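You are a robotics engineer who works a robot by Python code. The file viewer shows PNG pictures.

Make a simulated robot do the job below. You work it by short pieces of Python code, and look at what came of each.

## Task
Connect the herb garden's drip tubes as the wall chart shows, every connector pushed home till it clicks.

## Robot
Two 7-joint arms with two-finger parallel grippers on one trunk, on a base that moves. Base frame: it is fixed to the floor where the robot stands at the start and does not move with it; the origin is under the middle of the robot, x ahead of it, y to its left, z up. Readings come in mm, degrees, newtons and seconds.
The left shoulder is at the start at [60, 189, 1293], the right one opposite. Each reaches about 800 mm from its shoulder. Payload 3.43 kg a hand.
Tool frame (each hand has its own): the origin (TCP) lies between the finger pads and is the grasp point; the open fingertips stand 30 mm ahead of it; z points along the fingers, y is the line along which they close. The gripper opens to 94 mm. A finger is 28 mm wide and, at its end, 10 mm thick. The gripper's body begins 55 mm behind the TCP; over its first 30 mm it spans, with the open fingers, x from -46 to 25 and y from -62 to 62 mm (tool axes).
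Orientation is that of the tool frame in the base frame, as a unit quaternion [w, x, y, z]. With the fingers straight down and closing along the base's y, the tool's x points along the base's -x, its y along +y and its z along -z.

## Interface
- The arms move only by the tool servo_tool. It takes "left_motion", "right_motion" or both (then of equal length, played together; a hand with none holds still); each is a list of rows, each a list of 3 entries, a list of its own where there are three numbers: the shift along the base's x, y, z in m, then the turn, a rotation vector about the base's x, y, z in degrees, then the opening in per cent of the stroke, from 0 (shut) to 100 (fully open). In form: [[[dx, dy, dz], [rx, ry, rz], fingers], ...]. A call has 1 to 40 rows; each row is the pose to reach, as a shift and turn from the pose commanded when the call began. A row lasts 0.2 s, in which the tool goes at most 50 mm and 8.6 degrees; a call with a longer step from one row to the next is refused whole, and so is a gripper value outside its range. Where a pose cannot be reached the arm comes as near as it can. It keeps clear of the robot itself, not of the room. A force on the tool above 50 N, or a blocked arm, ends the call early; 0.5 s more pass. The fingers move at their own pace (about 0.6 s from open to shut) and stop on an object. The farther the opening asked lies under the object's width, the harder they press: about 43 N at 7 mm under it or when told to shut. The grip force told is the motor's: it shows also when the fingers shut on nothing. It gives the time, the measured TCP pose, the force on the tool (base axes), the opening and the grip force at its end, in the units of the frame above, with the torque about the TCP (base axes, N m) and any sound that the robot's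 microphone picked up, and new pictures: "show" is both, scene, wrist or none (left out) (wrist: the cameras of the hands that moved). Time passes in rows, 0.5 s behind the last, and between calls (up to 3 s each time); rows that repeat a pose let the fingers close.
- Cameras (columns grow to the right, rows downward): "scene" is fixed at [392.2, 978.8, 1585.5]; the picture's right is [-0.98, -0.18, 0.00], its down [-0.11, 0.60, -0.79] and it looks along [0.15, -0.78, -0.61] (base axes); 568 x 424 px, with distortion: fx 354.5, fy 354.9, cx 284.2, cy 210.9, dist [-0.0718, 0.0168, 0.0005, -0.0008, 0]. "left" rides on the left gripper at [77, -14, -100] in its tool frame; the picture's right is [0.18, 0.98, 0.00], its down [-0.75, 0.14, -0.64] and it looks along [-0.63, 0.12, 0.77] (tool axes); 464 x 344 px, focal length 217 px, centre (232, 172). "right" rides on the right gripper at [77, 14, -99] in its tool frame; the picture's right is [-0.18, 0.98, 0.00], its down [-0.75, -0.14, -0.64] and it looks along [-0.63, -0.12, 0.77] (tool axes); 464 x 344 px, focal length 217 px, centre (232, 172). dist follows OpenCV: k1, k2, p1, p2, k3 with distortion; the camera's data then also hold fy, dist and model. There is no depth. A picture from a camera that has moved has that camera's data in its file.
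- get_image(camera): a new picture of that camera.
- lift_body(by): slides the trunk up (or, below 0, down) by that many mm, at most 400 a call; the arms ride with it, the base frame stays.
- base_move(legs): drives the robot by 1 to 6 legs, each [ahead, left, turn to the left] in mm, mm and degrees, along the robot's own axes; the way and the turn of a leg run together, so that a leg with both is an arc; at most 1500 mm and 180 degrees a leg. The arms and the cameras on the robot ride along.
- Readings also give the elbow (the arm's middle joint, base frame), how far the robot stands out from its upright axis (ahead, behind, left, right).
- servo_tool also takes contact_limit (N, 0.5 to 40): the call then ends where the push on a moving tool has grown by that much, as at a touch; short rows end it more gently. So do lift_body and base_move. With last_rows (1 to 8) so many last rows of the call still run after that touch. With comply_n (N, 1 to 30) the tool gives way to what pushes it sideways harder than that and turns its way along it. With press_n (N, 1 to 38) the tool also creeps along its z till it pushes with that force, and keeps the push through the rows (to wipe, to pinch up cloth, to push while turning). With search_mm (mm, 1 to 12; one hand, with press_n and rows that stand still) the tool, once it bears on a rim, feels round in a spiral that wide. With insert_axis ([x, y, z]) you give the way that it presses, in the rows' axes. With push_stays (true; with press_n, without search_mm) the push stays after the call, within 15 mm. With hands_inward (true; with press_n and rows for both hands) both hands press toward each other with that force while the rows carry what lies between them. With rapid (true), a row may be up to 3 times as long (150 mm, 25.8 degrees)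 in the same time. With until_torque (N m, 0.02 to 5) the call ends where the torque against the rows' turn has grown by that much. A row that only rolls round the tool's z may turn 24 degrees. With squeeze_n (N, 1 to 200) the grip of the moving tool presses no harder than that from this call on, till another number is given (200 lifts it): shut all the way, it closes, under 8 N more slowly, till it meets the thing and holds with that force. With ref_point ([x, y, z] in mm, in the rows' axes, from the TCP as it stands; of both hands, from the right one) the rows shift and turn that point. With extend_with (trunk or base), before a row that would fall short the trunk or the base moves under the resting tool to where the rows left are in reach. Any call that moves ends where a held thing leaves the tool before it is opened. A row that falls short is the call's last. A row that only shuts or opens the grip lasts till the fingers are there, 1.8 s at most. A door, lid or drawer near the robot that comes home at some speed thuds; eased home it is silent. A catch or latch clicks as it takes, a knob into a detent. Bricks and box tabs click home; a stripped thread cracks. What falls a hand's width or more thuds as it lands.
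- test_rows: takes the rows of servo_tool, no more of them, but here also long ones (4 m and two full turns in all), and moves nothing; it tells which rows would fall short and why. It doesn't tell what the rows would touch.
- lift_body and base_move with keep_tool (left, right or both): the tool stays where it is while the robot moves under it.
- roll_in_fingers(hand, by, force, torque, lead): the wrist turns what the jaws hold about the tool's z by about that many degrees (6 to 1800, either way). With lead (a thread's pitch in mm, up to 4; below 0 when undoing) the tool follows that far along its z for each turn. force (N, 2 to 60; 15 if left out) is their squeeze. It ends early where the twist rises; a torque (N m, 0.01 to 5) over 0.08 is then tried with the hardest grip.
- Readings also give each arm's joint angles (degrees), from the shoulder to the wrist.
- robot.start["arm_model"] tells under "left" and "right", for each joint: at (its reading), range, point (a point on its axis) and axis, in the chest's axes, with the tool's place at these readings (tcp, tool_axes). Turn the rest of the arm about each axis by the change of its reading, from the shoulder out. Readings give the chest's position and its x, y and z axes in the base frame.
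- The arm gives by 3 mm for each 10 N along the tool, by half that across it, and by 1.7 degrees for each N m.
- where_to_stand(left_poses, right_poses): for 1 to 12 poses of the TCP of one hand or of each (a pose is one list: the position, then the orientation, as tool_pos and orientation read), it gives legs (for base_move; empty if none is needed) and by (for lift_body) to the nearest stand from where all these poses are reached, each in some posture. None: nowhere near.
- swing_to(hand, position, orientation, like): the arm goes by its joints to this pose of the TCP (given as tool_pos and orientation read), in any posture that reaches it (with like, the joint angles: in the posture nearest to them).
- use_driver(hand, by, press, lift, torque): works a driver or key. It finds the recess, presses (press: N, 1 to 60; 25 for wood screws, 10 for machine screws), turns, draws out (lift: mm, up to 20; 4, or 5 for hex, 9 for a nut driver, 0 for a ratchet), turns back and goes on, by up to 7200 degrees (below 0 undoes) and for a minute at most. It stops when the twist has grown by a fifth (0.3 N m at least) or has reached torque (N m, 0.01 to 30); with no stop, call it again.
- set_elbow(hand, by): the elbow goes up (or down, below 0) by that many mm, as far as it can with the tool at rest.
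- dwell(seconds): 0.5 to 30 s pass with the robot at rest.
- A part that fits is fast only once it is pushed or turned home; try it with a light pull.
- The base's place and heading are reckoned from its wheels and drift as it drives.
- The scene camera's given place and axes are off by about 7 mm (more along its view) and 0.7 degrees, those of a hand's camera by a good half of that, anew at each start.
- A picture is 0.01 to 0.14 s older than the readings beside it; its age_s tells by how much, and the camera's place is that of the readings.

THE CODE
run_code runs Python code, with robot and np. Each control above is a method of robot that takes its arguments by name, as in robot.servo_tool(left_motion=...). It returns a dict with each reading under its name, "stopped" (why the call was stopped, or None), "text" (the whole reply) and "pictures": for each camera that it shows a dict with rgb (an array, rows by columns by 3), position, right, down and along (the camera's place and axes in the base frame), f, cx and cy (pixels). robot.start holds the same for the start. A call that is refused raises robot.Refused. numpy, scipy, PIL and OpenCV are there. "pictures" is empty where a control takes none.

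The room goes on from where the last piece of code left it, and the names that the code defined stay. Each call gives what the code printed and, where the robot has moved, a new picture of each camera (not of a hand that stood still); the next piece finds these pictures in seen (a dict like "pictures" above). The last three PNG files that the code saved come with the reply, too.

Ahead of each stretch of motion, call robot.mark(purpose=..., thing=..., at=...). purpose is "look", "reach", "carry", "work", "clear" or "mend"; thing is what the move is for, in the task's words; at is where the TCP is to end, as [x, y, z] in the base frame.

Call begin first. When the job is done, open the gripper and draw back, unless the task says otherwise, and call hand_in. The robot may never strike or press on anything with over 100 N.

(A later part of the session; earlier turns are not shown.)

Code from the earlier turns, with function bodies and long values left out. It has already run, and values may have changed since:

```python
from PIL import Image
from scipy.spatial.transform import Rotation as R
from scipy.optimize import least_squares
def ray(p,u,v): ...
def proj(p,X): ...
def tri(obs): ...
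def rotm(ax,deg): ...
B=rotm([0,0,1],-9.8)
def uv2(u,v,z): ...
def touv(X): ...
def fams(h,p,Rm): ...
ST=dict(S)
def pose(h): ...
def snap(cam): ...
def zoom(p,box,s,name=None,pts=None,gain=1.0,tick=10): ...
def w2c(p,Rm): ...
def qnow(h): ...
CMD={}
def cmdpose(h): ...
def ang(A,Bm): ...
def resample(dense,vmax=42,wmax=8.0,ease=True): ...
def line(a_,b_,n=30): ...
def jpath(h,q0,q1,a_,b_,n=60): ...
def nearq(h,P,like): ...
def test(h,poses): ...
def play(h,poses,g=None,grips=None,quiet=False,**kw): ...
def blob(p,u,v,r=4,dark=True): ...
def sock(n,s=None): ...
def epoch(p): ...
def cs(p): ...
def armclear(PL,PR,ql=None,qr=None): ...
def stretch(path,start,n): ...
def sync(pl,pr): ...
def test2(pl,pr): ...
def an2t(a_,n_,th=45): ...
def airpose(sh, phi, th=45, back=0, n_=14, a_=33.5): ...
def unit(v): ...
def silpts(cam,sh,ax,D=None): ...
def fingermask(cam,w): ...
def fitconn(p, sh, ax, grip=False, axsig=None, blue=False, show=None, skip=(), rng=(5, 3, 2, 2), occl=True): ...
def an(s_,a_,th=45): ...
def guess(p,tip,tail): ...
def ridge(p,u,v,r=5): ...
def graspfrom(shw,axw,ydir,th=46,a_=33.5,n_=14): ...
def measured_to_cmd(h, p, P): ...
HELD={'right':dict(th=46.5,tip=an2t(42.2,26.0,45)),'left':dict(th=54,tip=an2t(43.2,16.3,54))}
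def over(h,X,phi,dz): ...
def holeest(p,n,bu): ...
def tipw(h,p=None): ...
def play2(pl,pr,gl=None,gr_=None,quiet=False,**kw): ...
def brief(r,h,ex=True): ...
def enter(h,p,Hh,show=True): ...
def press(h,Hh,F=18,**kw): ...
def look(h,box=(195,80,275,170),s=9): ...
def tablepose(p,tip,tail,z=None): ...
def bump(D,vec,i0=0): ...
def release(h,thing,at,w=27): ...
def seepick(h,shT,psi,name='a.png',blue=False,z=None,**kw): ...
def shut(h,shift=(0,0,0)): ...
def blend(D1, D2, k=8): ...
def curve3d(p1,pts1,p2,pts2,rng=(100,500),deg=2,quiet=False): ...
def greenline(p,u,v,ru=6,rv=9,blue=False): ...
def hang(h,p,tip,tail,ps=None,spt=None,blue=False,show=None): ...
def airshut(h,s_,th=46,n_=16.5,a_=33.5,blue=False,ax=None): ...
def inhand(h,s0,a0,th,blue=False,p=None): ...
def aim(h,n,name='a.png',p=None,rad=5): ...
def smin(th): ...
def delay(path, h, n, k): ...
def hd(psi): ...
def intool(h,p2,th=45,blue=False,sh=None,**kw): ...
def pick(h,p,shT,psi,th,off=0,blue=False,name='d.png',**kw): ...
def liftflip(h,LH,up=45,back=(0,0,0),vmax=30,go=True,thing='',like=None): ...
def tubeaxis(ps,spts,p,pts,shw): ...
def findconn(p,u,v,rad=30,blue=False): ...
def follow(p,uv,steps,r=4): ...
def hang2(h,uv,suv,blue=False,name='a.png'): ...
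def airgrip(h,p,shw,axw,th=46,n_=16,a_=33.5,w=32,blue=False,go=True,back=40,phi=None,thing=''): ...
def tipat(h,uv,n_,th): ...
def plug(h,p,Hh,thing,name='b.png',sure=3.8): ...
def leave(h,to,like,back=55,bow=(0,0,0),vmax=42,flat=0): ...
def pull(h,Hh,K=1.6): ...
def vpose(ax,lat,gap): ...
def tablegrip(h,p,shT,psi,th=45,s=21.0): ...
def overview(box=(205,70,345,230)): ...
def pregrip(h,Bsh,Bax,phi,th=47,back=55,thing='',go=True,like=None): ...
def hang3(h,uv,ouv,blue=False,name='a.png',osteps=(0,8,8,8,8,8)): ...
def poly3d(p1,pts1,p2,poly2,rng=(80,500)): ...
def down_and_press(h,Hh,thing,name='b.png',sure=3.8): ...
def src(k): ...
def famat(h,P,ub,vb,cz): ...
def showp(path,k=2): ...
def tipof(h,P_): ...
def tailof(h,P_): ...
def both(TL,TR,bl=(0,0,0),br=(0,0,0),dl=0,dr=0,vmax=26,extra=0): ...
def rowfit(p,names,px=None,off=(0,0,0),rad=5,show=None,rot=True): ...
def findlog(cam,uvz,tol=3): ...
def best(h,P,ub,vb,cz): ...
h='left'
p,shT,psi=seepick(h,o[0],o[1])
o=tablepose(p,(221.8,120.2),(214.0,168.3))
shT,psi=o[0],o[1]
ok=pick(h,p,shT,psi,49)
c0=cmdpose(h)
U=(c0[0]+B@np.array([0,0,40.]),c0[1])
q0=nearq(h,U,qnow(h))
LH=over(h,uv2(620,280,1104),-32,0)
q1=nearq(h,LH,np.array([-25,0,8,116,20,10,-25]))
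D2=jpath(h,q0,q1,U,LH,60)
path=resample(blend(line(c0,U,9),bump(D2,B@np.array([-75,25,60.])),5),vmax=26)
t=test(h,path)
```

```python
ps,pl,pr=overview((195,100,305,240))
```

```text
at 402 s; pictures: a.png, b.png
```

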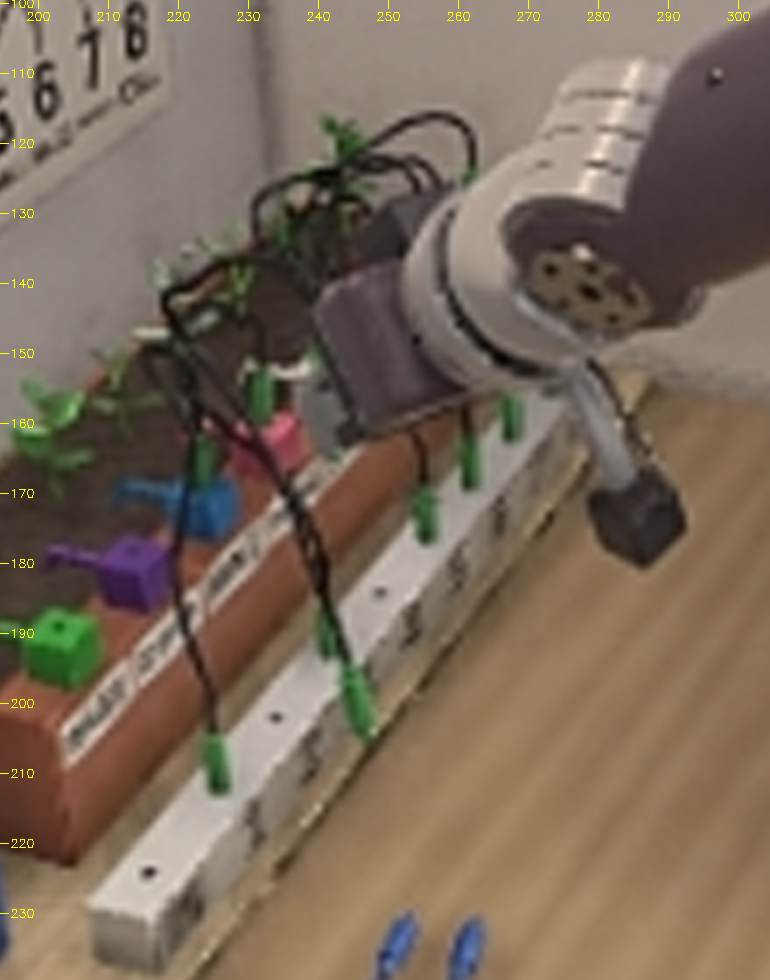

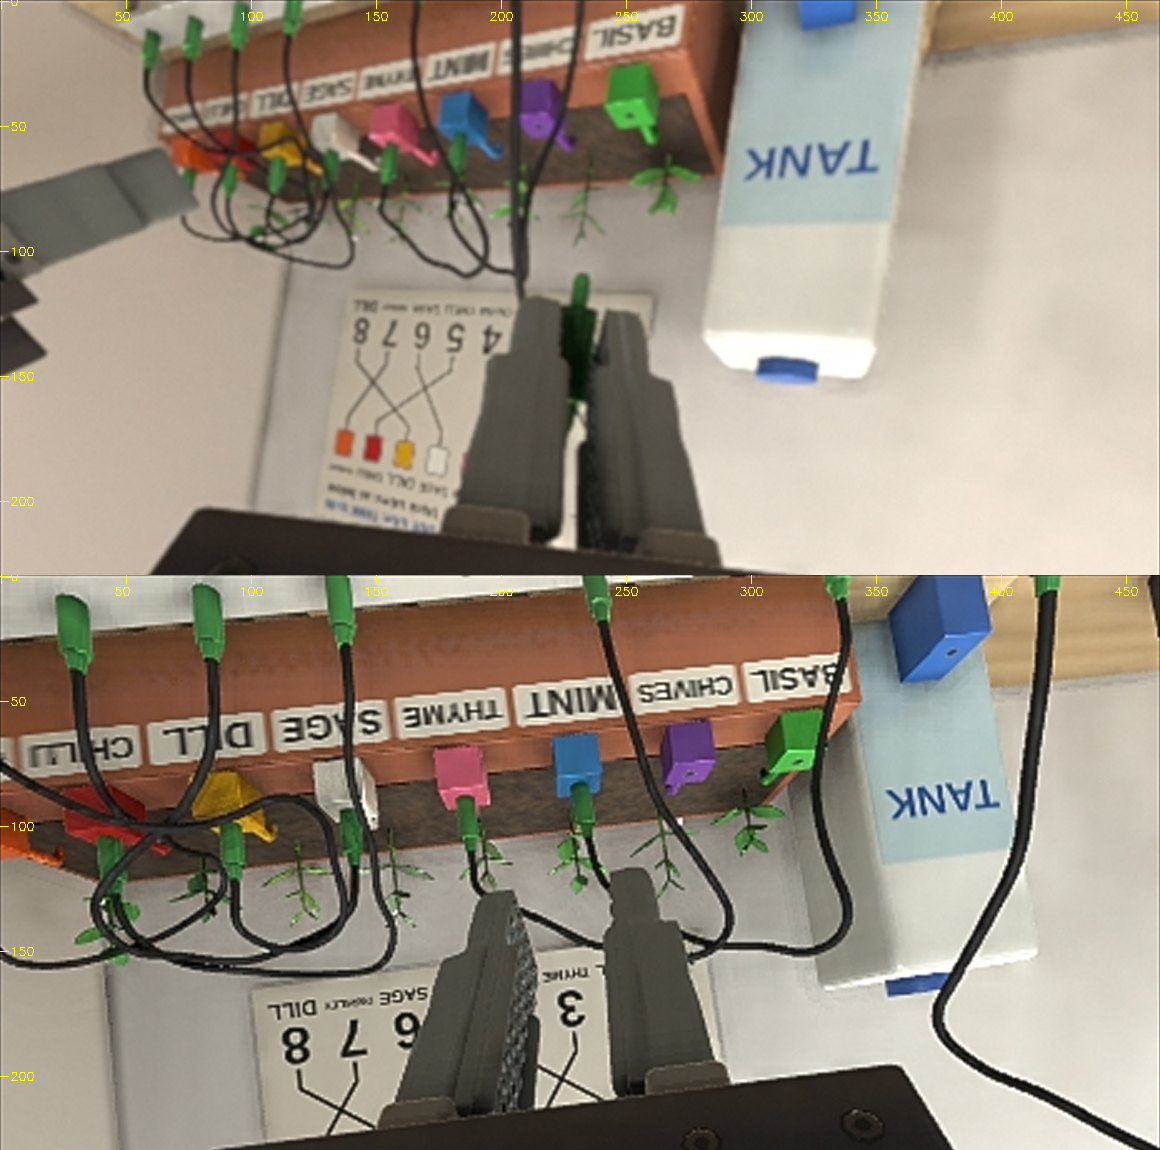

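```python
cL,cS,cR=cs(pl),cs(ps),cs(pr)
Xe,r2=tri([(cR,418.5,7),(cS,244,195.2)]); print(touv(Xe),r2)
X=poly3d(cR,[(418,10),(416,35),(413,60),(411,85),(406,112),(395,135),(383,157),(375,177)],cL,[(205,-150),(205.5,-60),(205.5,0),(206,50),(206.5,90),(208,118),(210,150)])
Bax=unit(X[0]-X[2]); print(np.round(touv(Bax*100)))
Bsh=Xe+Bax*33.8
for phi in (0,15,30,45):
    print(phi,end=' '); pregrip('right',Bsh,Bax,phi,go=False)
```

```text
[657.2 205.3 953. ] [array([ 1.4, -2.7]), array([-0.3, -0.5])]
(418, 10) [659.4 206.7 956. ] 0.6
(416, 35) [665.  206.4 974.5] 0.5
(413, 60) [671.7 206.2 993.3] 0.3
(411, 85) [ 677.8  205.8 1013.7] 0.3
(406, 112) [ 686.5  204.4 1036.1] 0.5
(395, 135) [ 699.1  200.1 1055.1] 0.2
(383, 157) [ 714.6  195.6 1074.9] 0.2
(375, 177) [ 728.2  192.8 1095.7] 0.1
[-31.   1. -95.]
0 8 [([-13, 18, 20, 107, -40, 9, 52], 35), ([-13, 18, 20, 107, 140, -9, -128], 24)] {} arms 12 9 every row is in reach
15 8 [([-6, 16, 24, 106, 53, 10, -56], 33), ([-6, 16, 24, 106, -127, -10, 124], 33)] {} arms 55 42 every row is in reach
30 7 [([0, 20, 20, 105, 66, 23, -85], 31), ([0, 20, 20, 105, -114, -23, 95], 37)] {} arms 75 63 every row is in reach
45 7 [([5, 33, 4, 108, 64, 37, -97], 18), ([5, 21, 26, 95, -119, -38, 87], 39)] {} arms 97 75 every row is in reach
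at 403 s; pictures: scene
```

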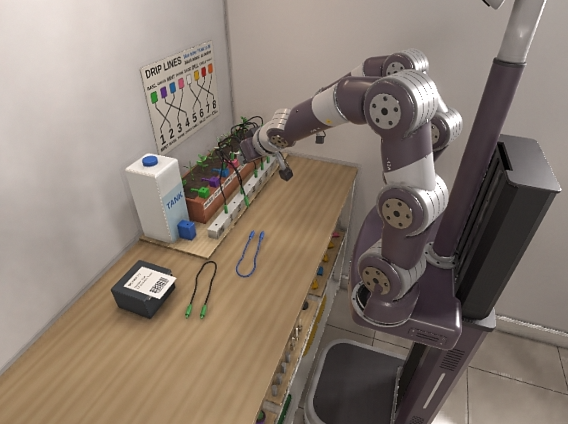

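```python
import io,contextlib
def quiet(f,*a,**k):
    with contextlib.redirect_stdout(io.StringIO()): return f(*a,**k)
TH=quiet(poly3d,cR,[(241,20),(250,45),(262,85),(272,102),(282,116),(291,135),(283,149),(250,148),(215,137),(194,124),(188,110)],cL,[(165,-20),(166,0),(168,30),(175,60),(186,80),(194,98),(187,109),(170,104),(155,88),(153,73)],rng=(150,400))
MI=quiet(poly3d,cR,[(338,15),(336,35),(328,65),(326,90),(332,112),(338,135),(332,147),(315,150),(290,148),(245,125),(235,105)],cL,[(233,-20),(232,0),(229,35),(220,60),(211,82),(209,100),(206,109),(195,106),(184,92),(180,78),(182,66)],rng=(150,400))
print('THYME',[np.round(touv(x)).tolist() for x in TH]); print('MINT',[np.round(touv(x)).tolist() for x in MI])
r=pregrip('right',Bsh,Bax,35,thing='free connector of the drip tube for CHIVES')
```

```text
THYME [[739.0, 69.0, 886.0], [741.0, 76.0, 918.0], [752.0, 86.0, 964.0], [755.0, 96.0, 986.0], [762.0, 109.0, 1003.0], [773.0, 120.0, 1027.0], [785.0, 110.0, 1043.0], [832.0, 71.0, 1028.0], [799.0, 19.0, 1011.0], [812.0, -10.0, 985.0], [812.0, -17.0, 962.0]]
MINT [[739.0, 190.0, 893.0], [746.0, 187.0, 913.0], [763.0, 180.0, 942.0], [764.0, 173.0, 975.0], [712.0, 147.0, 1020.0], [716.0, 151.0, 1045.0], [757.0, 165.0, 1052.0], [757.0, 142.0, 1053.0], [785.0, 120.0, 1043.0], [810.0, 66.0, 996.0], [814.0, 55.0, 962.0]]
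7 [([2, 23, 17, 105, 66, 28, -89], 27), ([2, 23, 17, 105, -114, -28, 91], 40)] {} arms 82 66 every row is in reach
t 404.9  uv [601.5 167.2 971.6] F [-0.3, 0.1, 0.8] w 42.2 grip 0.0 q [7, -3, 50, 93, 56, 33, -83]
    err [0.9 1.2 1. ] 0.32
at 405 s; pictures: scene, right
```

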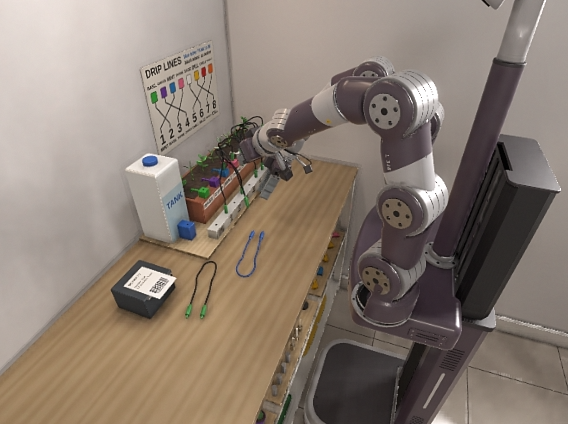

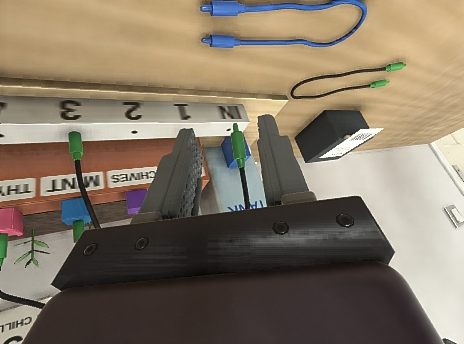

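```python
h='right'
p,mono,ster=hang2(h,(238,145),(245.5,200.5))
```

```text
tip [234.6 122.4] tail [241.4 169.3]
mono [653.6 213.3 913.9] [-0.33, -0.0, -0.94] a 41.7 n 79.9 y 1.4 th 48.4 side -0.4 (35, 0.79, {'rear': 0.91, 'tip': 0.03, 'tail': -0.31, 'end': 0.12, 'sh': -0.12, 'body': -0.44})
stereo [645.6 206.9 920.8] [-0.3, 0.01, -0.95] a 37.2 n 68.4 y 1.5 th 46.7 side -0.5 [array([-0.6,  2.3]), array([0.3, 0.6])]
tube dir [-0.28, 0.03, -0.96] sh->tube [-0.25, 0.02, -0.97]
at 405 s; pictures: a.png
```

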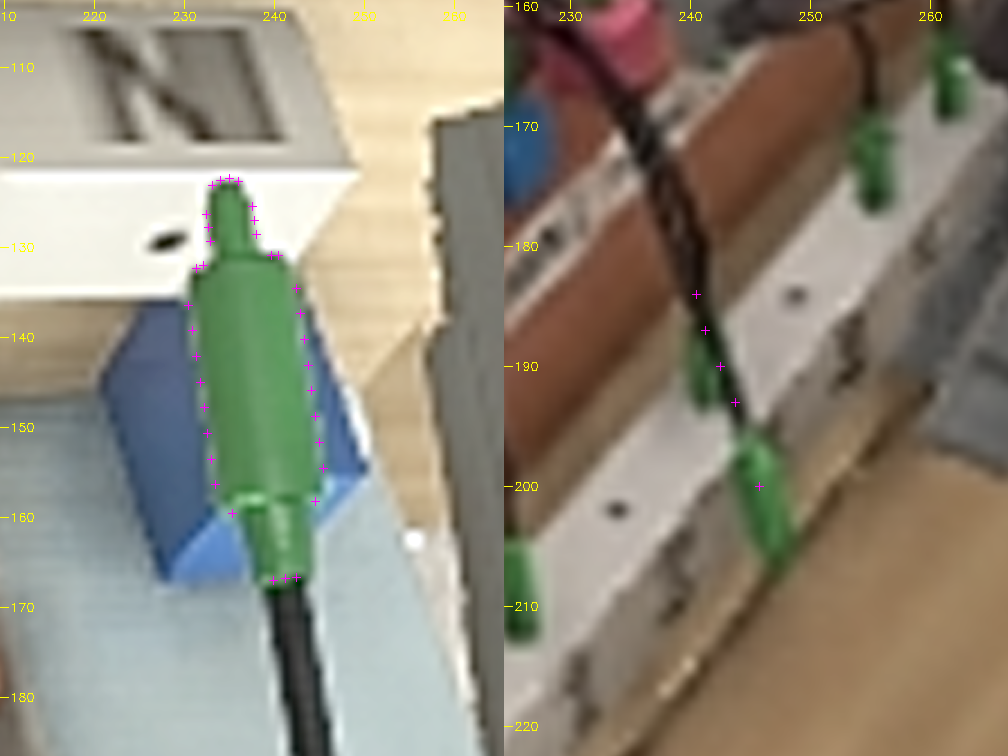

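```python
Xe,rr=tri([(cR,418.5,7.2),(cs(p),241.2,167.6)]); axw=B@unit(np.array([-.305,.005,-.952])); print(touv(Xe+axw*33.8),rr)
o,d=ray(cs(p),*proj(cs(p),mono[0])); X3=o+d*((Xe+axw*33.8-o)@d); shw=(X3+mono[0])/2; print(touv(shw))
res=airgrip(h,p,shw,axw,th=47,n_=16.5,a_=33.5,w=32,thing='free connector of the drip tube for CHIVES')
```

```text
[659.5 216.9 912.9] [array([-0.7, -0.7]), array([0.7, 0.6])]
[656.  214.8 912.3]
6 arms 70 {}
every row is in reach
t 406.6  uv [652.5 206.3 948. ] F [0.5, 0.1, -0.4] w 32.5 grip 0.0 q [0, 8, 47, 83, 57, 29, -78]
expected a 33.4 n 17.0 y -0.7 th 46.9 side 0.1 | fit a 34.8 n 13.0 y 0.8 th 49.1 side 0.9 (35, 0.62, {'rear': 0.86, 'tip': -0.24, 'tail': 0.17, 'end': -0.39, 'sh': 0.15, 'body': -0.07})
at 407 s; pictures: scene, right, b.png
```

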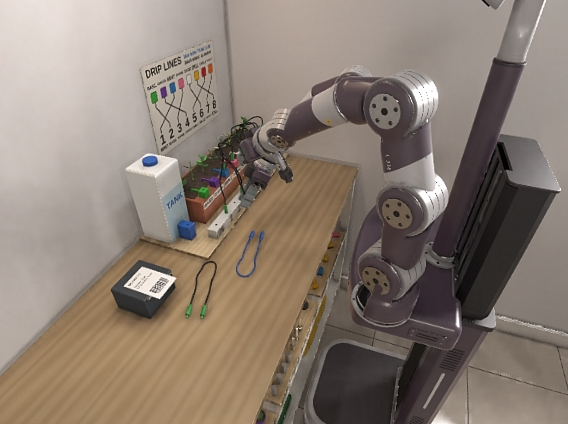

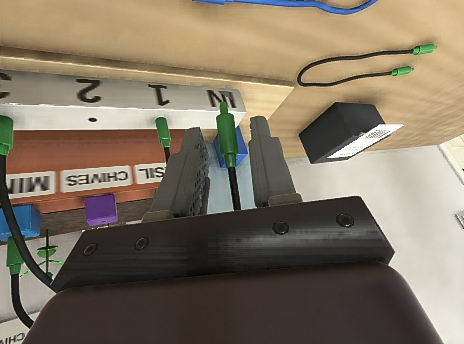

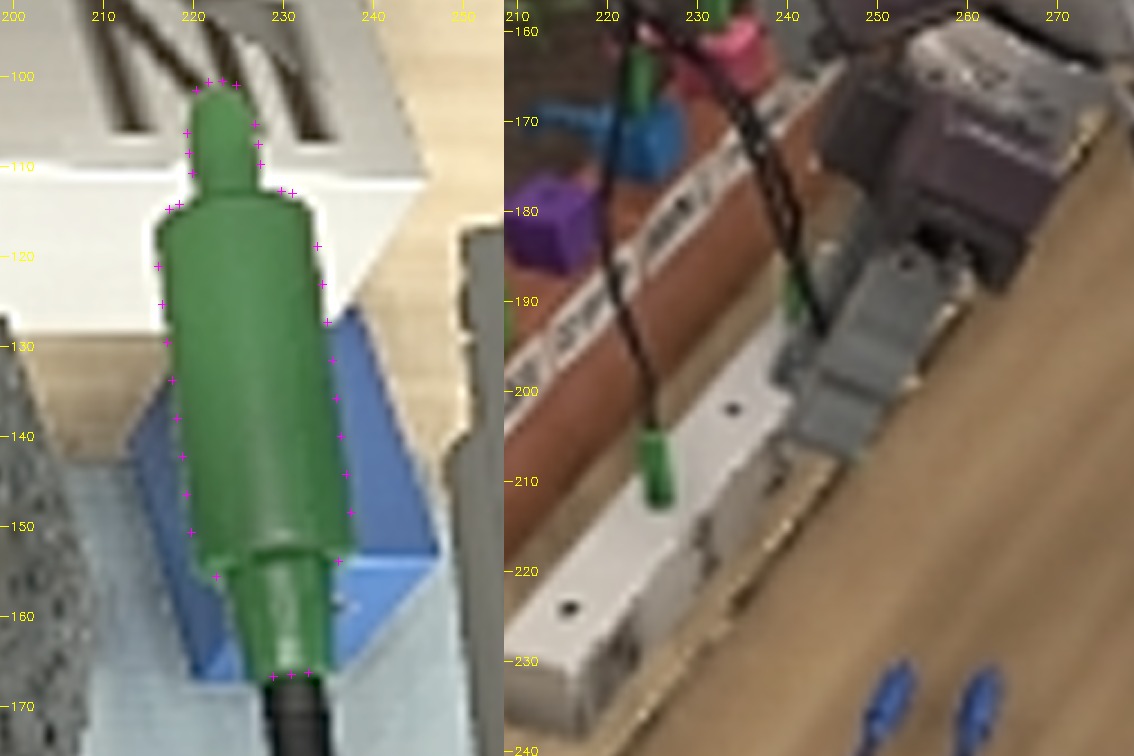

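```python
out=airshut(h,res[0],47,15.5,33.8)
Image.fromarray(look(h,(205,90,261,174))).save('a.png')
```

```text
t 407.7  uv [648.8 204.6 948. ] F [-1.1, 0.1, 0.5] w 10.2 grip 43.3 q [0, 8, 48, 84, 57, 29, -78]
in hand a 32.5 n 12.4 y 0.0 th 46.9 side 0.2 (14, 0.66, {'end': 0.07, 'sh': -0.03, 'tip': -0.48})
at 408 s; pictures: scene, right, a.png
```

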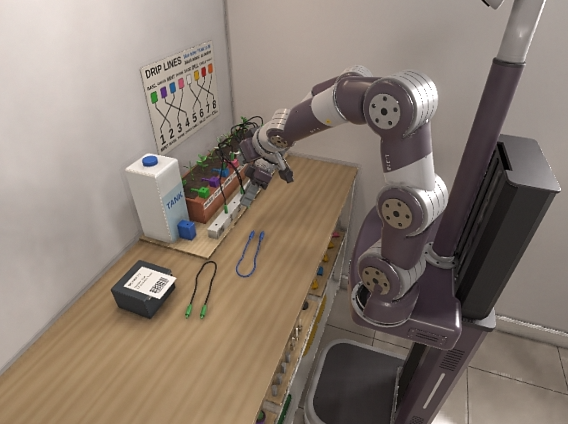

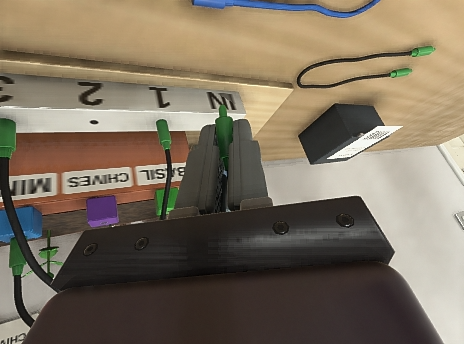

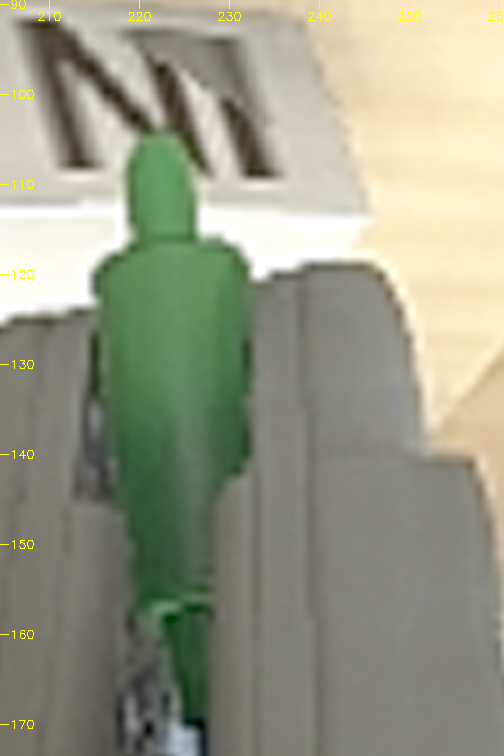

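```python
HELD['right']=dict(th=48,tip=tipat('right',(222.0,104.3),15.0,47)); print(an(HELD['right']['tip'],an2t(1,0,47),47))
HELD['left']=dict(th=50,tip=tipat('left',(232.3,109.3),26.0,49)); print(an(HELD['left']['tip'],an2t(1,0,49),49))
fA=rowfit(p,['p2','pIN'],px=[(134,131.5),(228,129.5)],rad=4,rot=False)
fB=rowfit(pr,['purple','green'],px=[(276,77),(317,72.5)],rad=3,rot=False)
fC=rowfit(pl,['purple','green'],px=[(214,47),(251,40)],rad=2.5,rot=False)
```

```text
a 43.3 n 15.0 y 0.0 th 47.0 side 0.0
a 41.3 n 26.0 y -0.3 th 49.0 side 0.0
shift [-1.9  5.4  3.1] rot -0.00 res [0.3, 0.8, -0.5, -1.3]
shift [-6.4  2.1 -1.6] rot 0.00 res [-0.5, -0.9, 0.5, 1.0]
Traceback (most recent call last):
  File "code180", line 5, in <module>
    fC=rowfit(pl,['purple','green'],px=[(214,47),(251,40)],rad=2.5,rot=False)
  File "code142", line 5, in rowfit
    bu=blob(p,*uv,rad); bu=blob(p,*bu,rad); U.append(bu)
  File "code23", line 4, in blob
    y0,x0=max(0,v0-r),max(0,u0-r); W=g[y0:v0+r+1,x0:u0+r+1]
                                     ~^^^^^^^^^^^^^^^^^^^^^
TypeError: slice indices must be integers or None or have an __index__ method
at 408 s; pictures: none, as the robot has not moved
```

```python
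TANK=uv2(817.4,304.2,867.7)
def sk(n): return TANK if n=='tank' else sock(n)
def multifit(obs,rs=.3,show=None):
    O=[]; ims=[]
    for p_,n,uv,rad in obs:
        bu=blob(p_,*uv,rad); bu=blob(p_,*bu,rad); O.append((cs(p_),sk(n),np.array(bu))); ims.append(zoom(p_,(round(bu[0])-10,round(bu[1])-10,round(bu[0])+10,round(bu[1])+10),7,pts=[bu],gain=1.3,tick=1000))
    m=uv2(780,150,890)
    def mv(x,X): return (X-m)@rotm([0,0,1],x[3]).T+m+x[:3]
    def f(x): return np.r_[np.concatenate([proj(c_,mv(x,X))-u for c_,X,u in O])/.6,x[2]/1.5,x[3]/rs]
    s=least_squares(f,np.zeros(4)); print('shift',touv(s.x[:3]),'rot %.2f'%s.x[3],'res',np.round(s.fun[:-2]*.6,1).tolist())
    if show: Image.fromarray(np.hstack(ims)).save(show)
    return lambda n: mv(s.x,sk(n))
pnow=snap('right')
OB3=[(p,'p2',(134,131.5),4),(p,'pIN',(228,129.5),4),(pr,'purple',(276,77),3),(pr,'green',(317,72.5),3),(pr,'tank',(380,31),3),(pl,'purple',(214,47),2),(pl,'green',(251,40),2),(pnow,'p2',(94,122),4),(pnow,'purple',(102,222),3)]
fM=multifit(OB3,show='a.png')
```

```text
shift [-1.4  6.  -0.8] rot -0.75 res [0.9, -1.8, -1.0, -2.8, 1.1, 0.9, 1.2, 3.2, 1.9, -0.1, 2.4, 4.3, 1.5, 5.7, -1.1, -2.1, -2.9, -3.5]
at 408 s; pictures: a.png
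```

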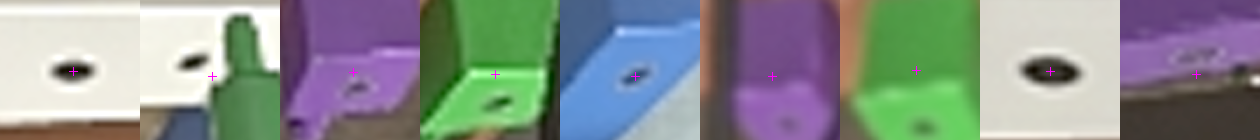

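```python
OFF=[(0,0),(-2.8,-2.1),(.6,2.2),(.5,4.1),(0,0),(2.2,6.8),(1.1,8.2),(0,0),(.2,-2.6)]
MAN=[]
for (p_,n,uv,rad),o_ in zip(OB3,OFF):
    bu=blob(p_,*uv,rad); bu=blob(p_,*bu,rad); MAN.append((p_,n,np.array(bu)+o_))
def manfit(M,rs=.3,show=None):
    O=[(cs(p_),sk(n),np.array(u,float)) for p_,n,u in M]; m=uv2(780,150,890)
    def mv(x,X): return (X-m)@rotm([0,0,1],x[3]).T+m+x[:3]
    def f(x): return np.r_[np.concatenate([proj(c_,mv(x,X))-u for c_,X,u in O])/.6,x[2]/1.5,x[3]/rs]
    s=least_squares(f,np.zeros(4)); print('shift',touv(s.x[:3]),'rot %.2f'%s.x[3],'res',np.round(s.fun[:-2]*.6,1).tolist())
    if show: Image.fromarray(np.hstack([zoom(p_,(round(u[0])-10,round(u[1])-10,round(u[0])+10,round(u[1])+10),7,pts=[u],gain=1.3,tick=1000) for p_,n,u in M])).save(show)
    return lambda n: mv(s.x,sk(n))
fM=manfit(MAN,show='a.png'); print({n:touv(fM(n)).tolist() for n in ('purple','green','p4','p2','pIN','tank')})
TL=over('left',fM('purple'),-22,20); WLp=over('left',uv2(715,160,962),-24,0); TR=over('right',uv2(688,0,905),5,0)
print(fams('left',*w2c(*TL)),fams('left',*w2c(*over('left',fM('purple'),-22,-10))),fams('right',*w2c(*TR)),fams('right',*w2c(*over('right',fM('p4'),0,-10))))
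a_=resample(blend(line(cmdpose('left'),WLp,40),line(WLp,TL,22),9),vmax=22,wmax=6); b_=resample(bump(line(cmdpose('right'),TR,40),B@np.array([-10,0,5.])),vmax=24,wmax=6)
n=len(a_)+1; PL=delay(a_,'left',n,1); PR=b_+[b_[-1]]*(n-len(b_))
print(n,[int(armclear(x,y)) for x,y in zip(PL,PR)],[int(np.linalg.norm(tailof('left',x)-tailof('right',y))) for x,y in zip(PL,PR)]); test2(PL,PR)
for x,y in zip(PL,PR): print(touv(tipof('left',x)),touv(tipof('right',y)))
```

```text
shift [ 2.7  6.  -0.8] rot -0.13 res [0.6, 0.3, 0.9, 0.5, 0.1, 0.1, -0.0, 0.2, 1.1, 0.9, 1.6, -1.1, 1.4, -1.2, -0.9, 0.6, -2.2, -0.1]
{'purple': [819.4642725326875, 124.20287484565529, 927.1861045184396], 'green': [820.1092916352553, 194.69492698440177, 927.1861045184396], 'p4': [743.2447355177535, 6.372408743432751, 848.3631349712039], 'p2': [744.3736648138781, 129.74944127869085, 848.3631349712039], 'pIN': [745.5816678718824, 261.76818957559647, 848.3631349712039], 'tank': [820.4752345055018, 310.16391019951226, 866.8794686644948]}
[([-34, 54, 14, 47, -32, 18, 38], 36), ([-34, 54, 14, 47, 148, -18, -142], 15)] [([-34, 56, 17, 45, -37, 16, 44], 39), ([-34, 56, 17, 45, 143, -16, -136], 21)] [([23, 10, 47, 91, 120, 24, -142], 28), ([23, 24, 22, 108, -50, -27, 27], 39)] [([17, 19, 63, 63, 132, 17, -145], 27), ([17, 34, 33, 87, -33, -24, 19], 51)]
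17 [75, 78, 73, 72, 73, 75, 80, 85, 88, 79, 63, 51, 46, 47, 51, 59, 64] [221, 219, 209, 202, 197, 195, 195, 196, 200, 194, 181, 173, 169, 170, 174, 181, 185]
arms [78, 73, 85, 63, 47, 64] L {'planter': (56, 16), 'drip': (30, 16), 'tank': (51, 16)} R {}
every row is in reach
[ 619.9  279.7 1104. ] [648.7 200.8 903.4]
[ 624.6  273.7 1096.9] [650.  177.4 905.1]
[ 634.2  261.7 1082.7] [652.  153.7 906.5]
[ 643.8  249.7 1068.4] [654.8 130.  907.5]
[ 653.3  237.6 1054.1] [658.8 106.2 908.1]
[ 662.9  225.6 1039.9] [663.9  82.4 908. ]
[ 672.4  213.6 1025.6] [670.   58.8 907.5]
[ 682.   201.6 1011.4] [676.9  35.2 906.7]
[691.5 189.6 997.1] [684.3  11.7 905.6]
[702.3 177.8 983.6] [688.  -0. 905.]
[716.  166.7 972.2] [688.  -0. 905.]
[732.2 156.7 963.4] [688.  -0. 905.]
[750.5 148.2 957.5] [688.  -0. 905.]
[770.1 141.1 954.2] [688.  -0. 905.]
[789.8 134.4 951.4] [688.  -0. 905.]
[809.6 127.6 948.6] [688.  -0. 905.]
[819.5 124.2 947.2] [688.  -0. 905.]
at 408 s; pictures: scene, a.png
```

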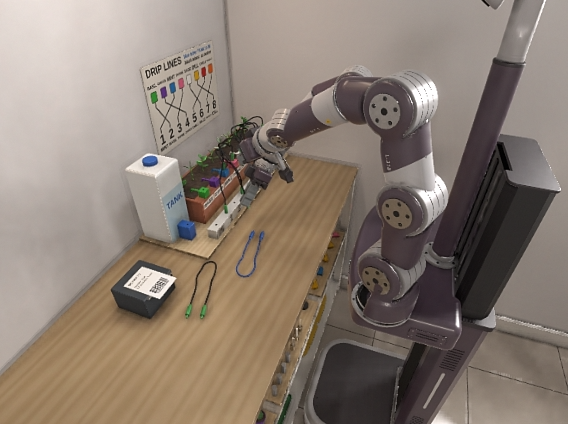

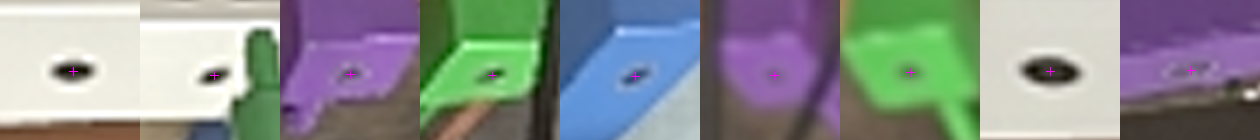

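```python
WLp=over('left',uv2(712,152,960),-24,0)
a_=resample(blend(line(cmdpose('left'),WLp,40),line(WLp,TL,22),9),vmax=22,wmax=6); n=len(a_)+1; PL=delay(a_,'left',n,1); PR=b_+[b_[-1]]*(n-len(b_))
k=next(i for i,x in enumerate(PL) if touv(tipof('left',x))[0]>720); print(k,touv(tipof('left',PL[k])))
robot.mark(purpose='carry',thing='drip tube connector to the CHIVES dripper',at=[float(x) for x in TL[0]])
r=play2(PL[:k+1],PR[:k+1])
ps,pl,pr=overview((185,100,295,240))
```

```text
11 [728.9 151.  962.2]
left t 411.3  uv [ 704.   161.3 1001.8] F [0.8, -0.6, -0.1] w 10.3 grip 43.1 q [-37, 45, -7, 96, 70, -11, -61]
    err [-0.7 -0.6 -1.3] 0.16
right t 411.3  uv [674.    0.1 948.3] F [-0.1, 0.7, -0.8] w 10.2 grip 43.4 q [23, -8, 80, 63, 90, 20, -109]
    err [1.9 1.2 0.3] 0.25
at 412 s; pictures: scene, right, left, a.png, b.png
```

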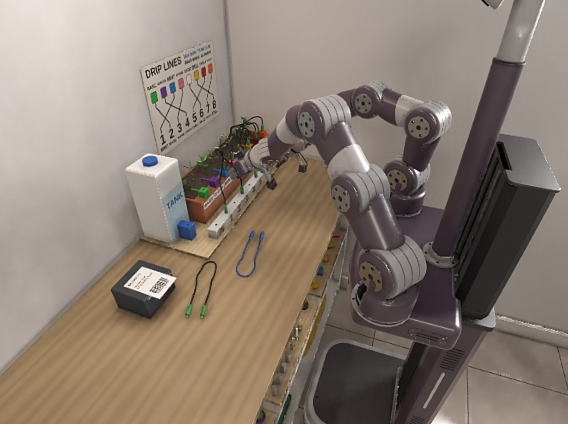

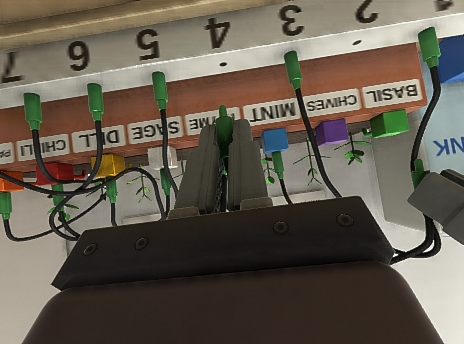

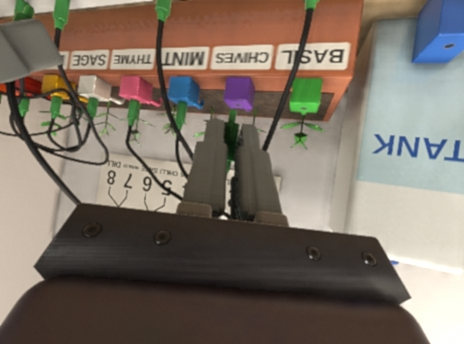

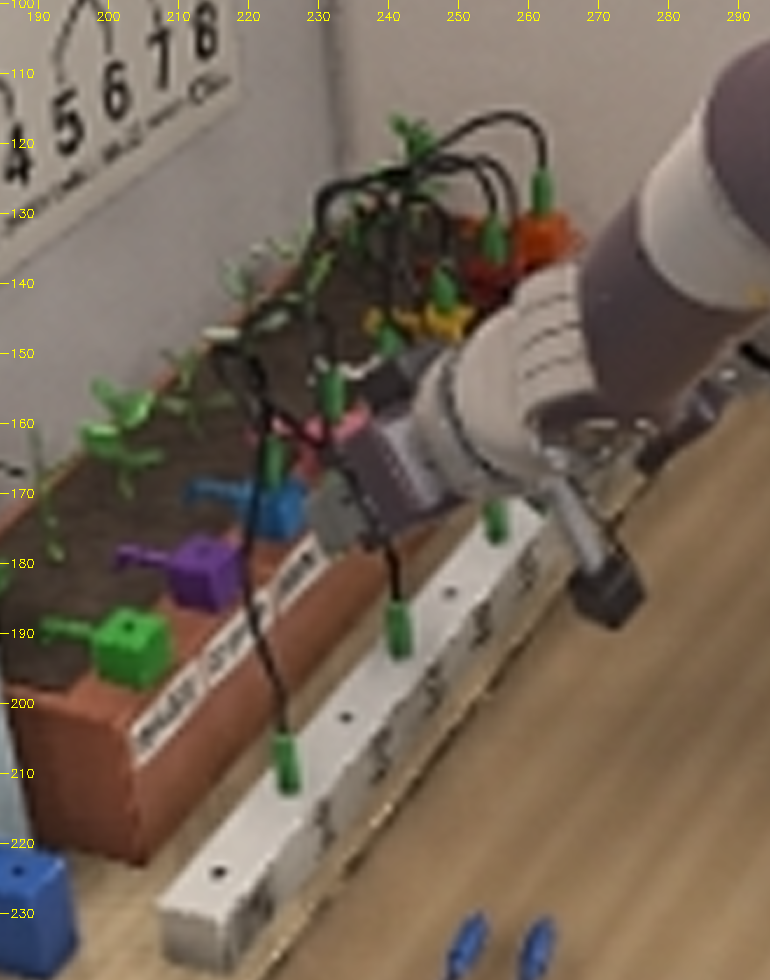

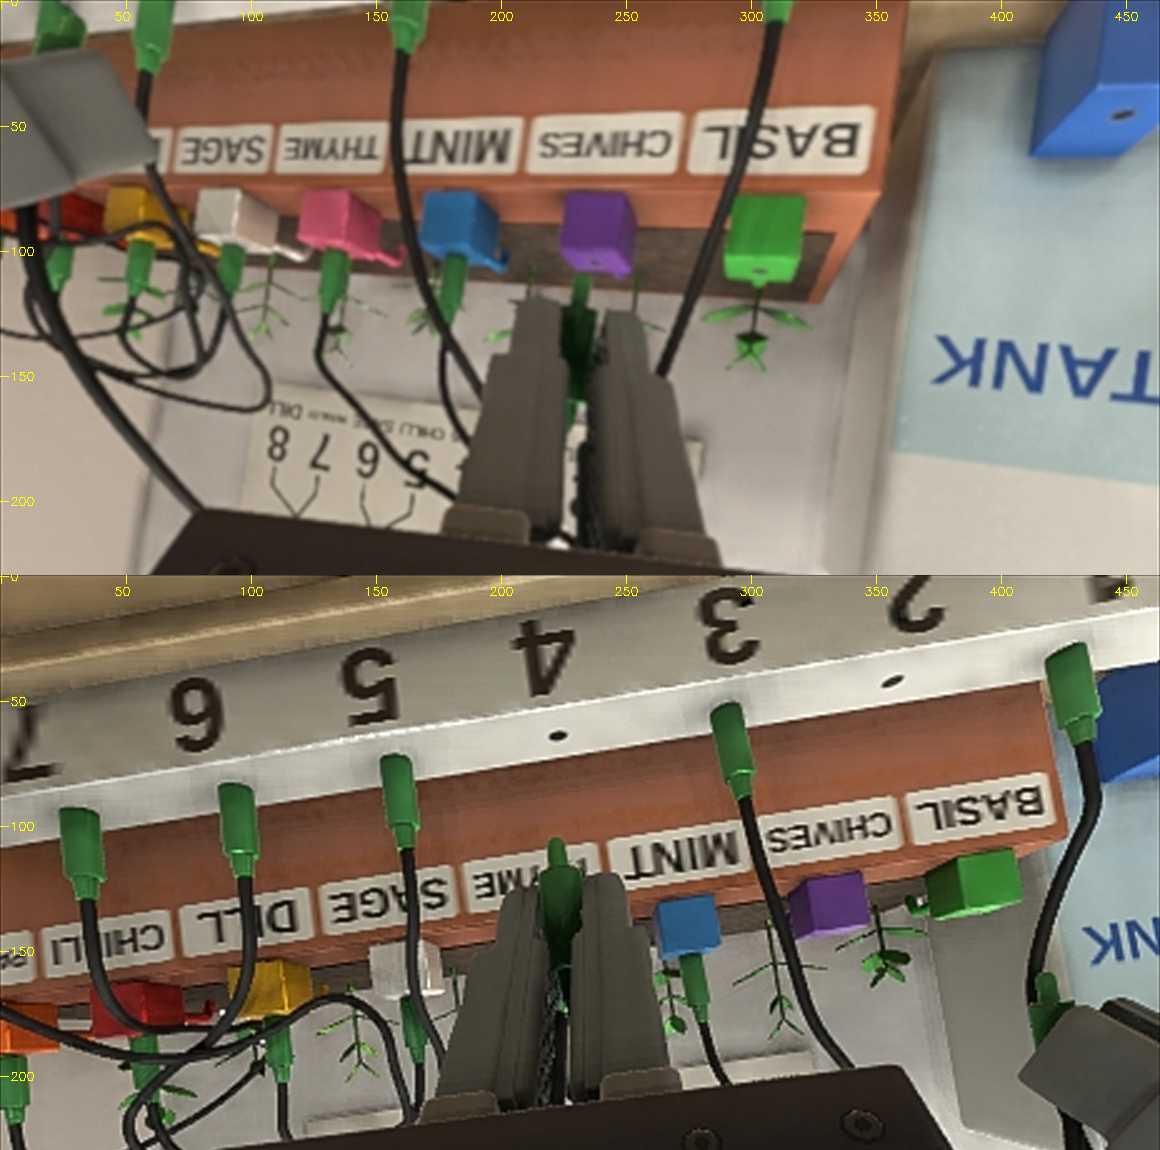

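```python
h='left'
r=play(h,resample(line(cmdpose(h),TL),vmax=14),contact_limit=4)
p,Hh,bu=aim(h,'purple')
ps=snap('scene'); zoom(ps,(170,100,290,230),7,'b.png')
```

```text
t 415.9  uv [795.  134.1 986.9] F [-0.5, -0.9, -0.8] w 10.3 grip 43.2 q [-34, 66, -14, 66, 144, -15, -137]
    err [ 0.1 -0.4 -1.1] 0.45
purple pred [229.9  82.2] seen [236.2  83.5] seen-model [1.7 4.  0. ] tip-hole [ 1.  -0.4 17.7]
at 416 s; pictures: scene, left, a.png, b.png
```

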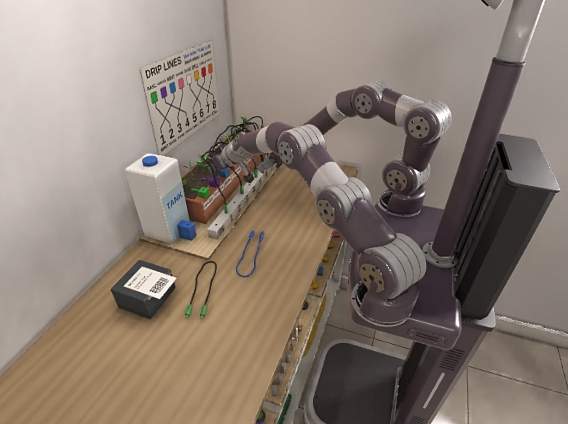

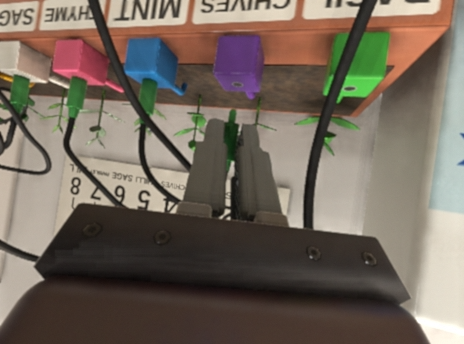

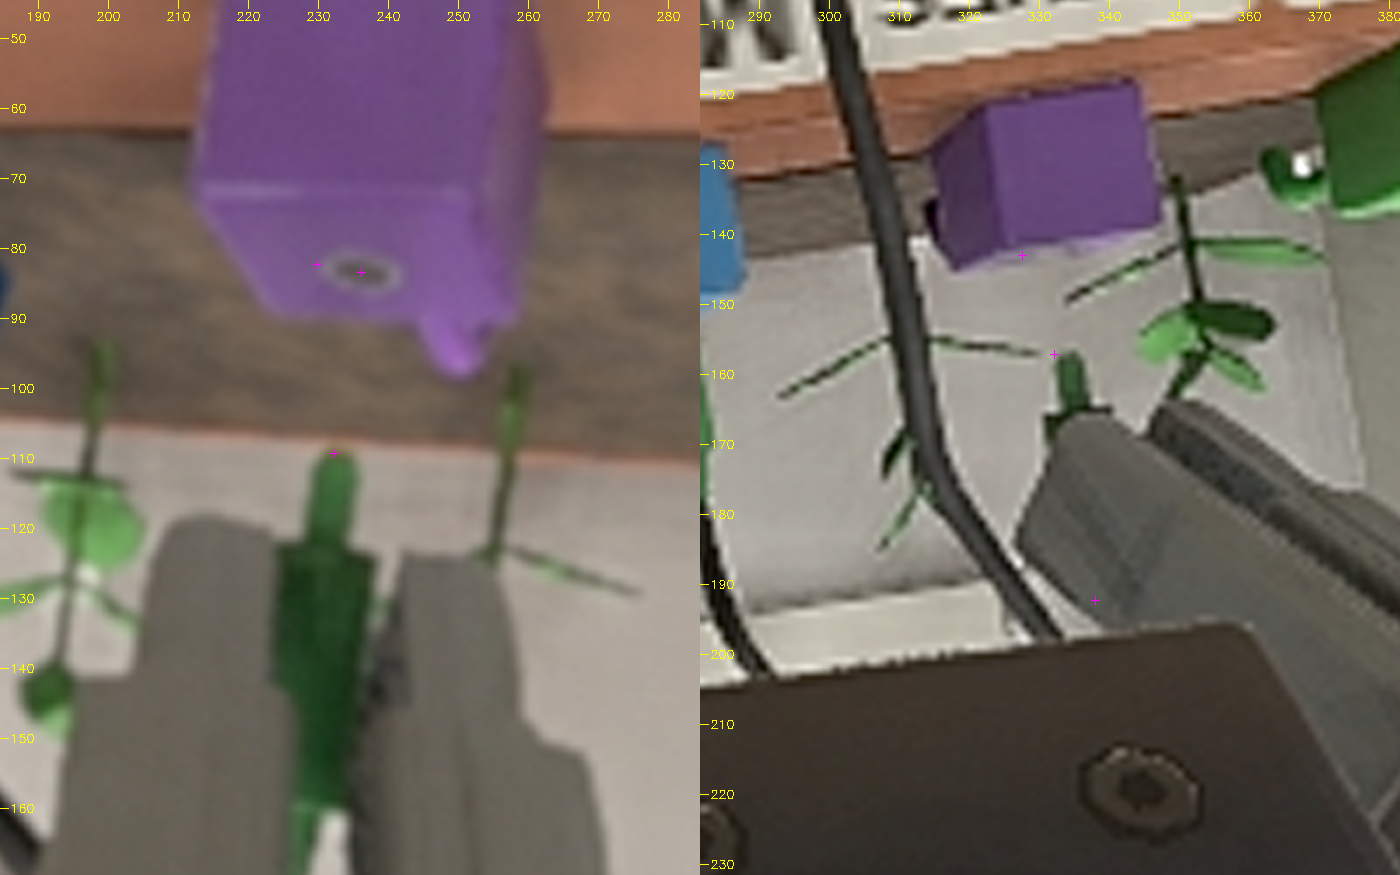

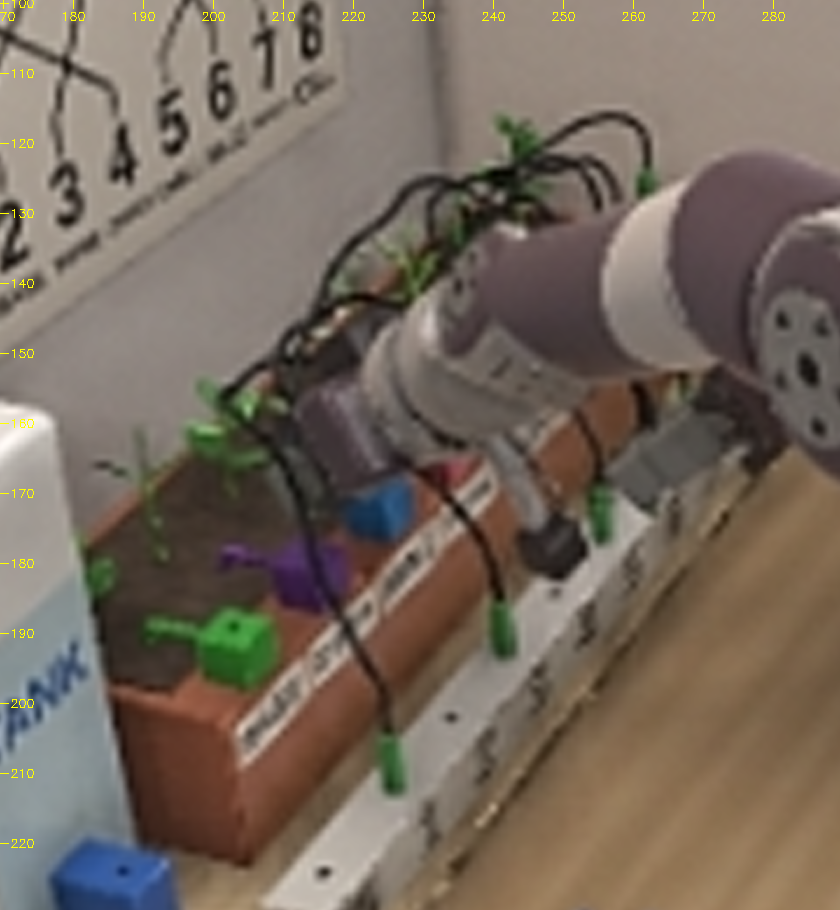

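```python
bg=blob(p,351,88.5,3); f3=manfit([(p,'purple',bu),(p,'green',bg),(pl,'green',blob(pl,304,108,2)),(pl,'tank',blob(pl,448.5,46,3))],rs=.15,show='a.png')
o,d=ray(cs(p),*bu); Hh=o+d*(((f3('purple')+fM('purple'))/2-o)@d); print(touv(f3('purple')),touv(Hh),'tip-hole',touv(tipw(h,p)-Hh))
ok=plug(h,p,Hh,'CHIVES dripper',sure=3.5)
```

```text
shift [ 3.1  4.3 -0.6] rot -0.10 res [0.8, 0.0, -1.1, -0.0, -0.9, -0.5, 1.3, 0.5]
[819.8 122.5 927.4] [819.4 122.  927.6] tip-hole [-0.  -0.  18.1]
offset before entry [0.4 1.9 3.5]
t 420.0 STOP uv [794.7 134.3 965.1] F [0.3, -2.4, -1.0] w 10.3 grip 42.7 q [-34, 67, -13, 66, 138, -13, -130]
depth 3.4 False
t 437.1  uv [792.7 131.5 960.1] F [1.0, -0.7, 6.6] w 10.4 grip 42.9 q [-37, 68, -11, 64, 115, -19, -105]
    the left tool went since the first touch: [-1.8, -3.9, -4.8]
depth 7.4 xy [0.6 2.5]
NOT SEATED
at 437 s; pictures: scene, left, a.png, b.png
```

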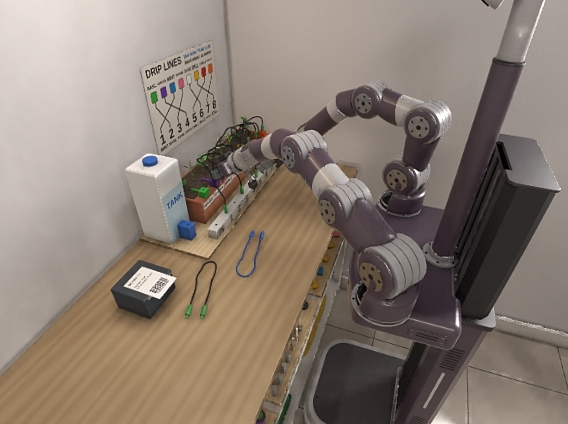

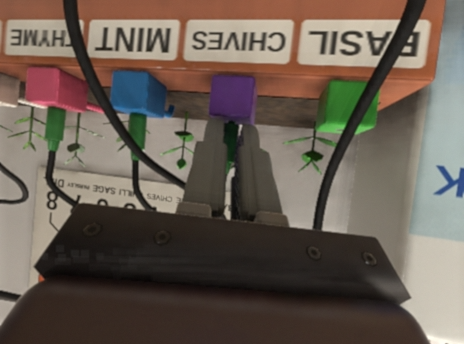

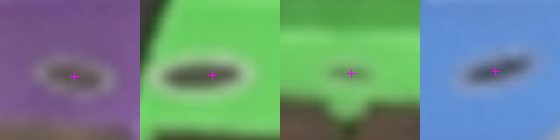

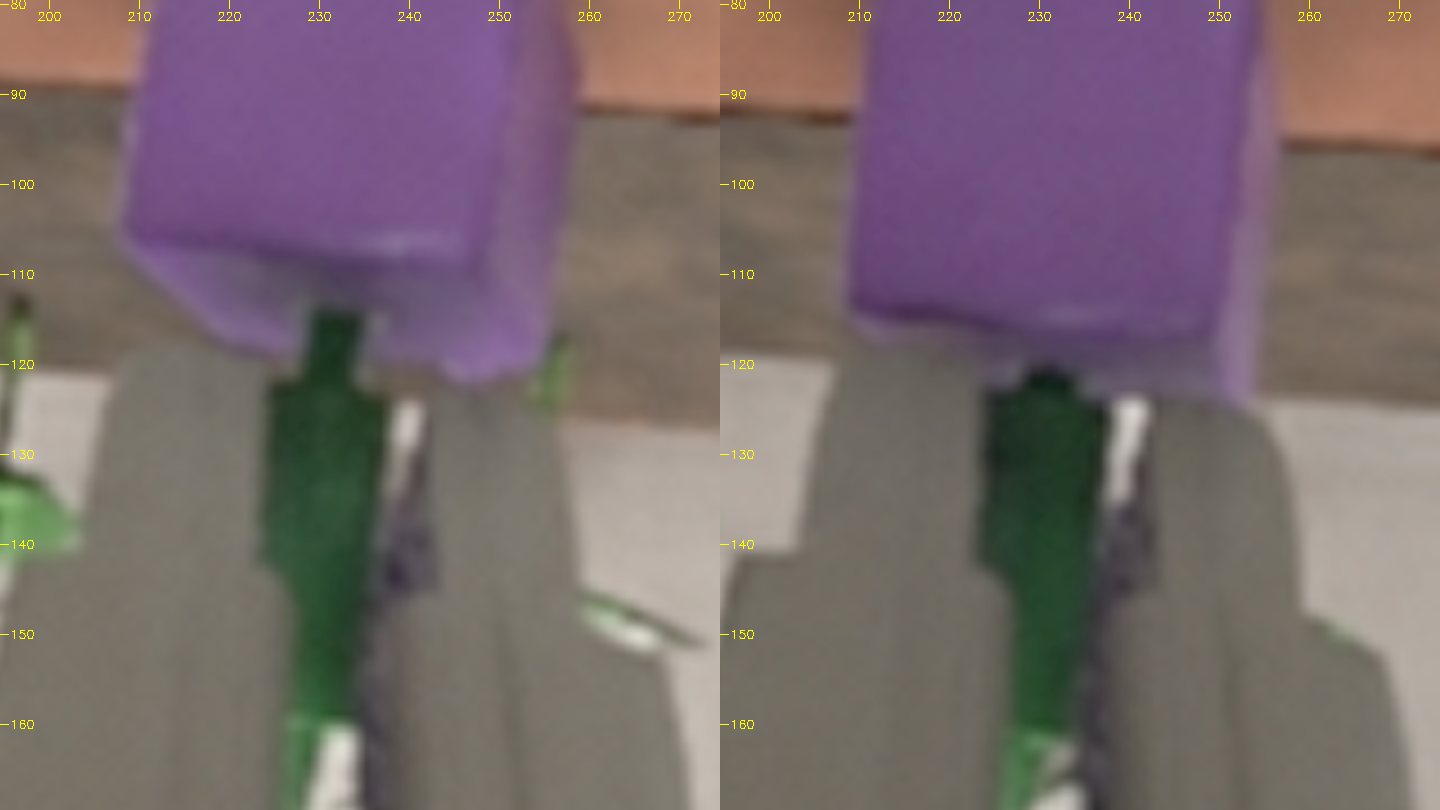

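```python
CMD[h]=None; T,Rm=pose(h); ax=Rm@an2t(1,0,HELD[h]['th']); print('axis',np.round(touv(ax*100),1),'turn from plan',ang(Rm,TL[1]),np.round(touv(R.from_matrix(Rm@TL[1].T).as_rotvec(degrees=True)),1))
for x_ in (14,-14):
    for y_ in (-15,15): print(touv(T+Rm@np.array([x_,y_,30.])))
print(ST['left_ft_force'],ST['left_moment'],ST['text'][-400:])
pr=snap('right'); zoom(pr,(300,110,390,200),10,'a.png',gain=1.3)
```

```text
axis [  4.5   2.3 -99.9] turn from plan 6.0608140873541325 [ 1.2 -2.6  5.3]
[803.1 113.9 930.1]
[811.7 142.6 931.2]
[819.4 108.2 952.2]
[828.  136.9 953.2]
[1.0, -0.7, 6.6] [-0.11, -0.25, 0.0] .7, 12.8, 1256.2]
left joints allow a turn about the tool's z of: [60.0, -310.0]
the left tool went since the first touch: [-1.8, -3.9, -4.8]
trunk travel left (down, up): [-655.0, 335.0]
robot x, y, heading: [189.6, 285.1, -9.7]
stands out: [692.0, 254.0, 279.0, 375.0]
chest position: [187.8, 284.1, 1083.5]
chest axes: [[0.9855, -0.1699, -0.0015], [0.1699, 0.9855, 0.0013], [0.0013, -0.0015, 1.0]]
at 438 s; pictures: a.png
```

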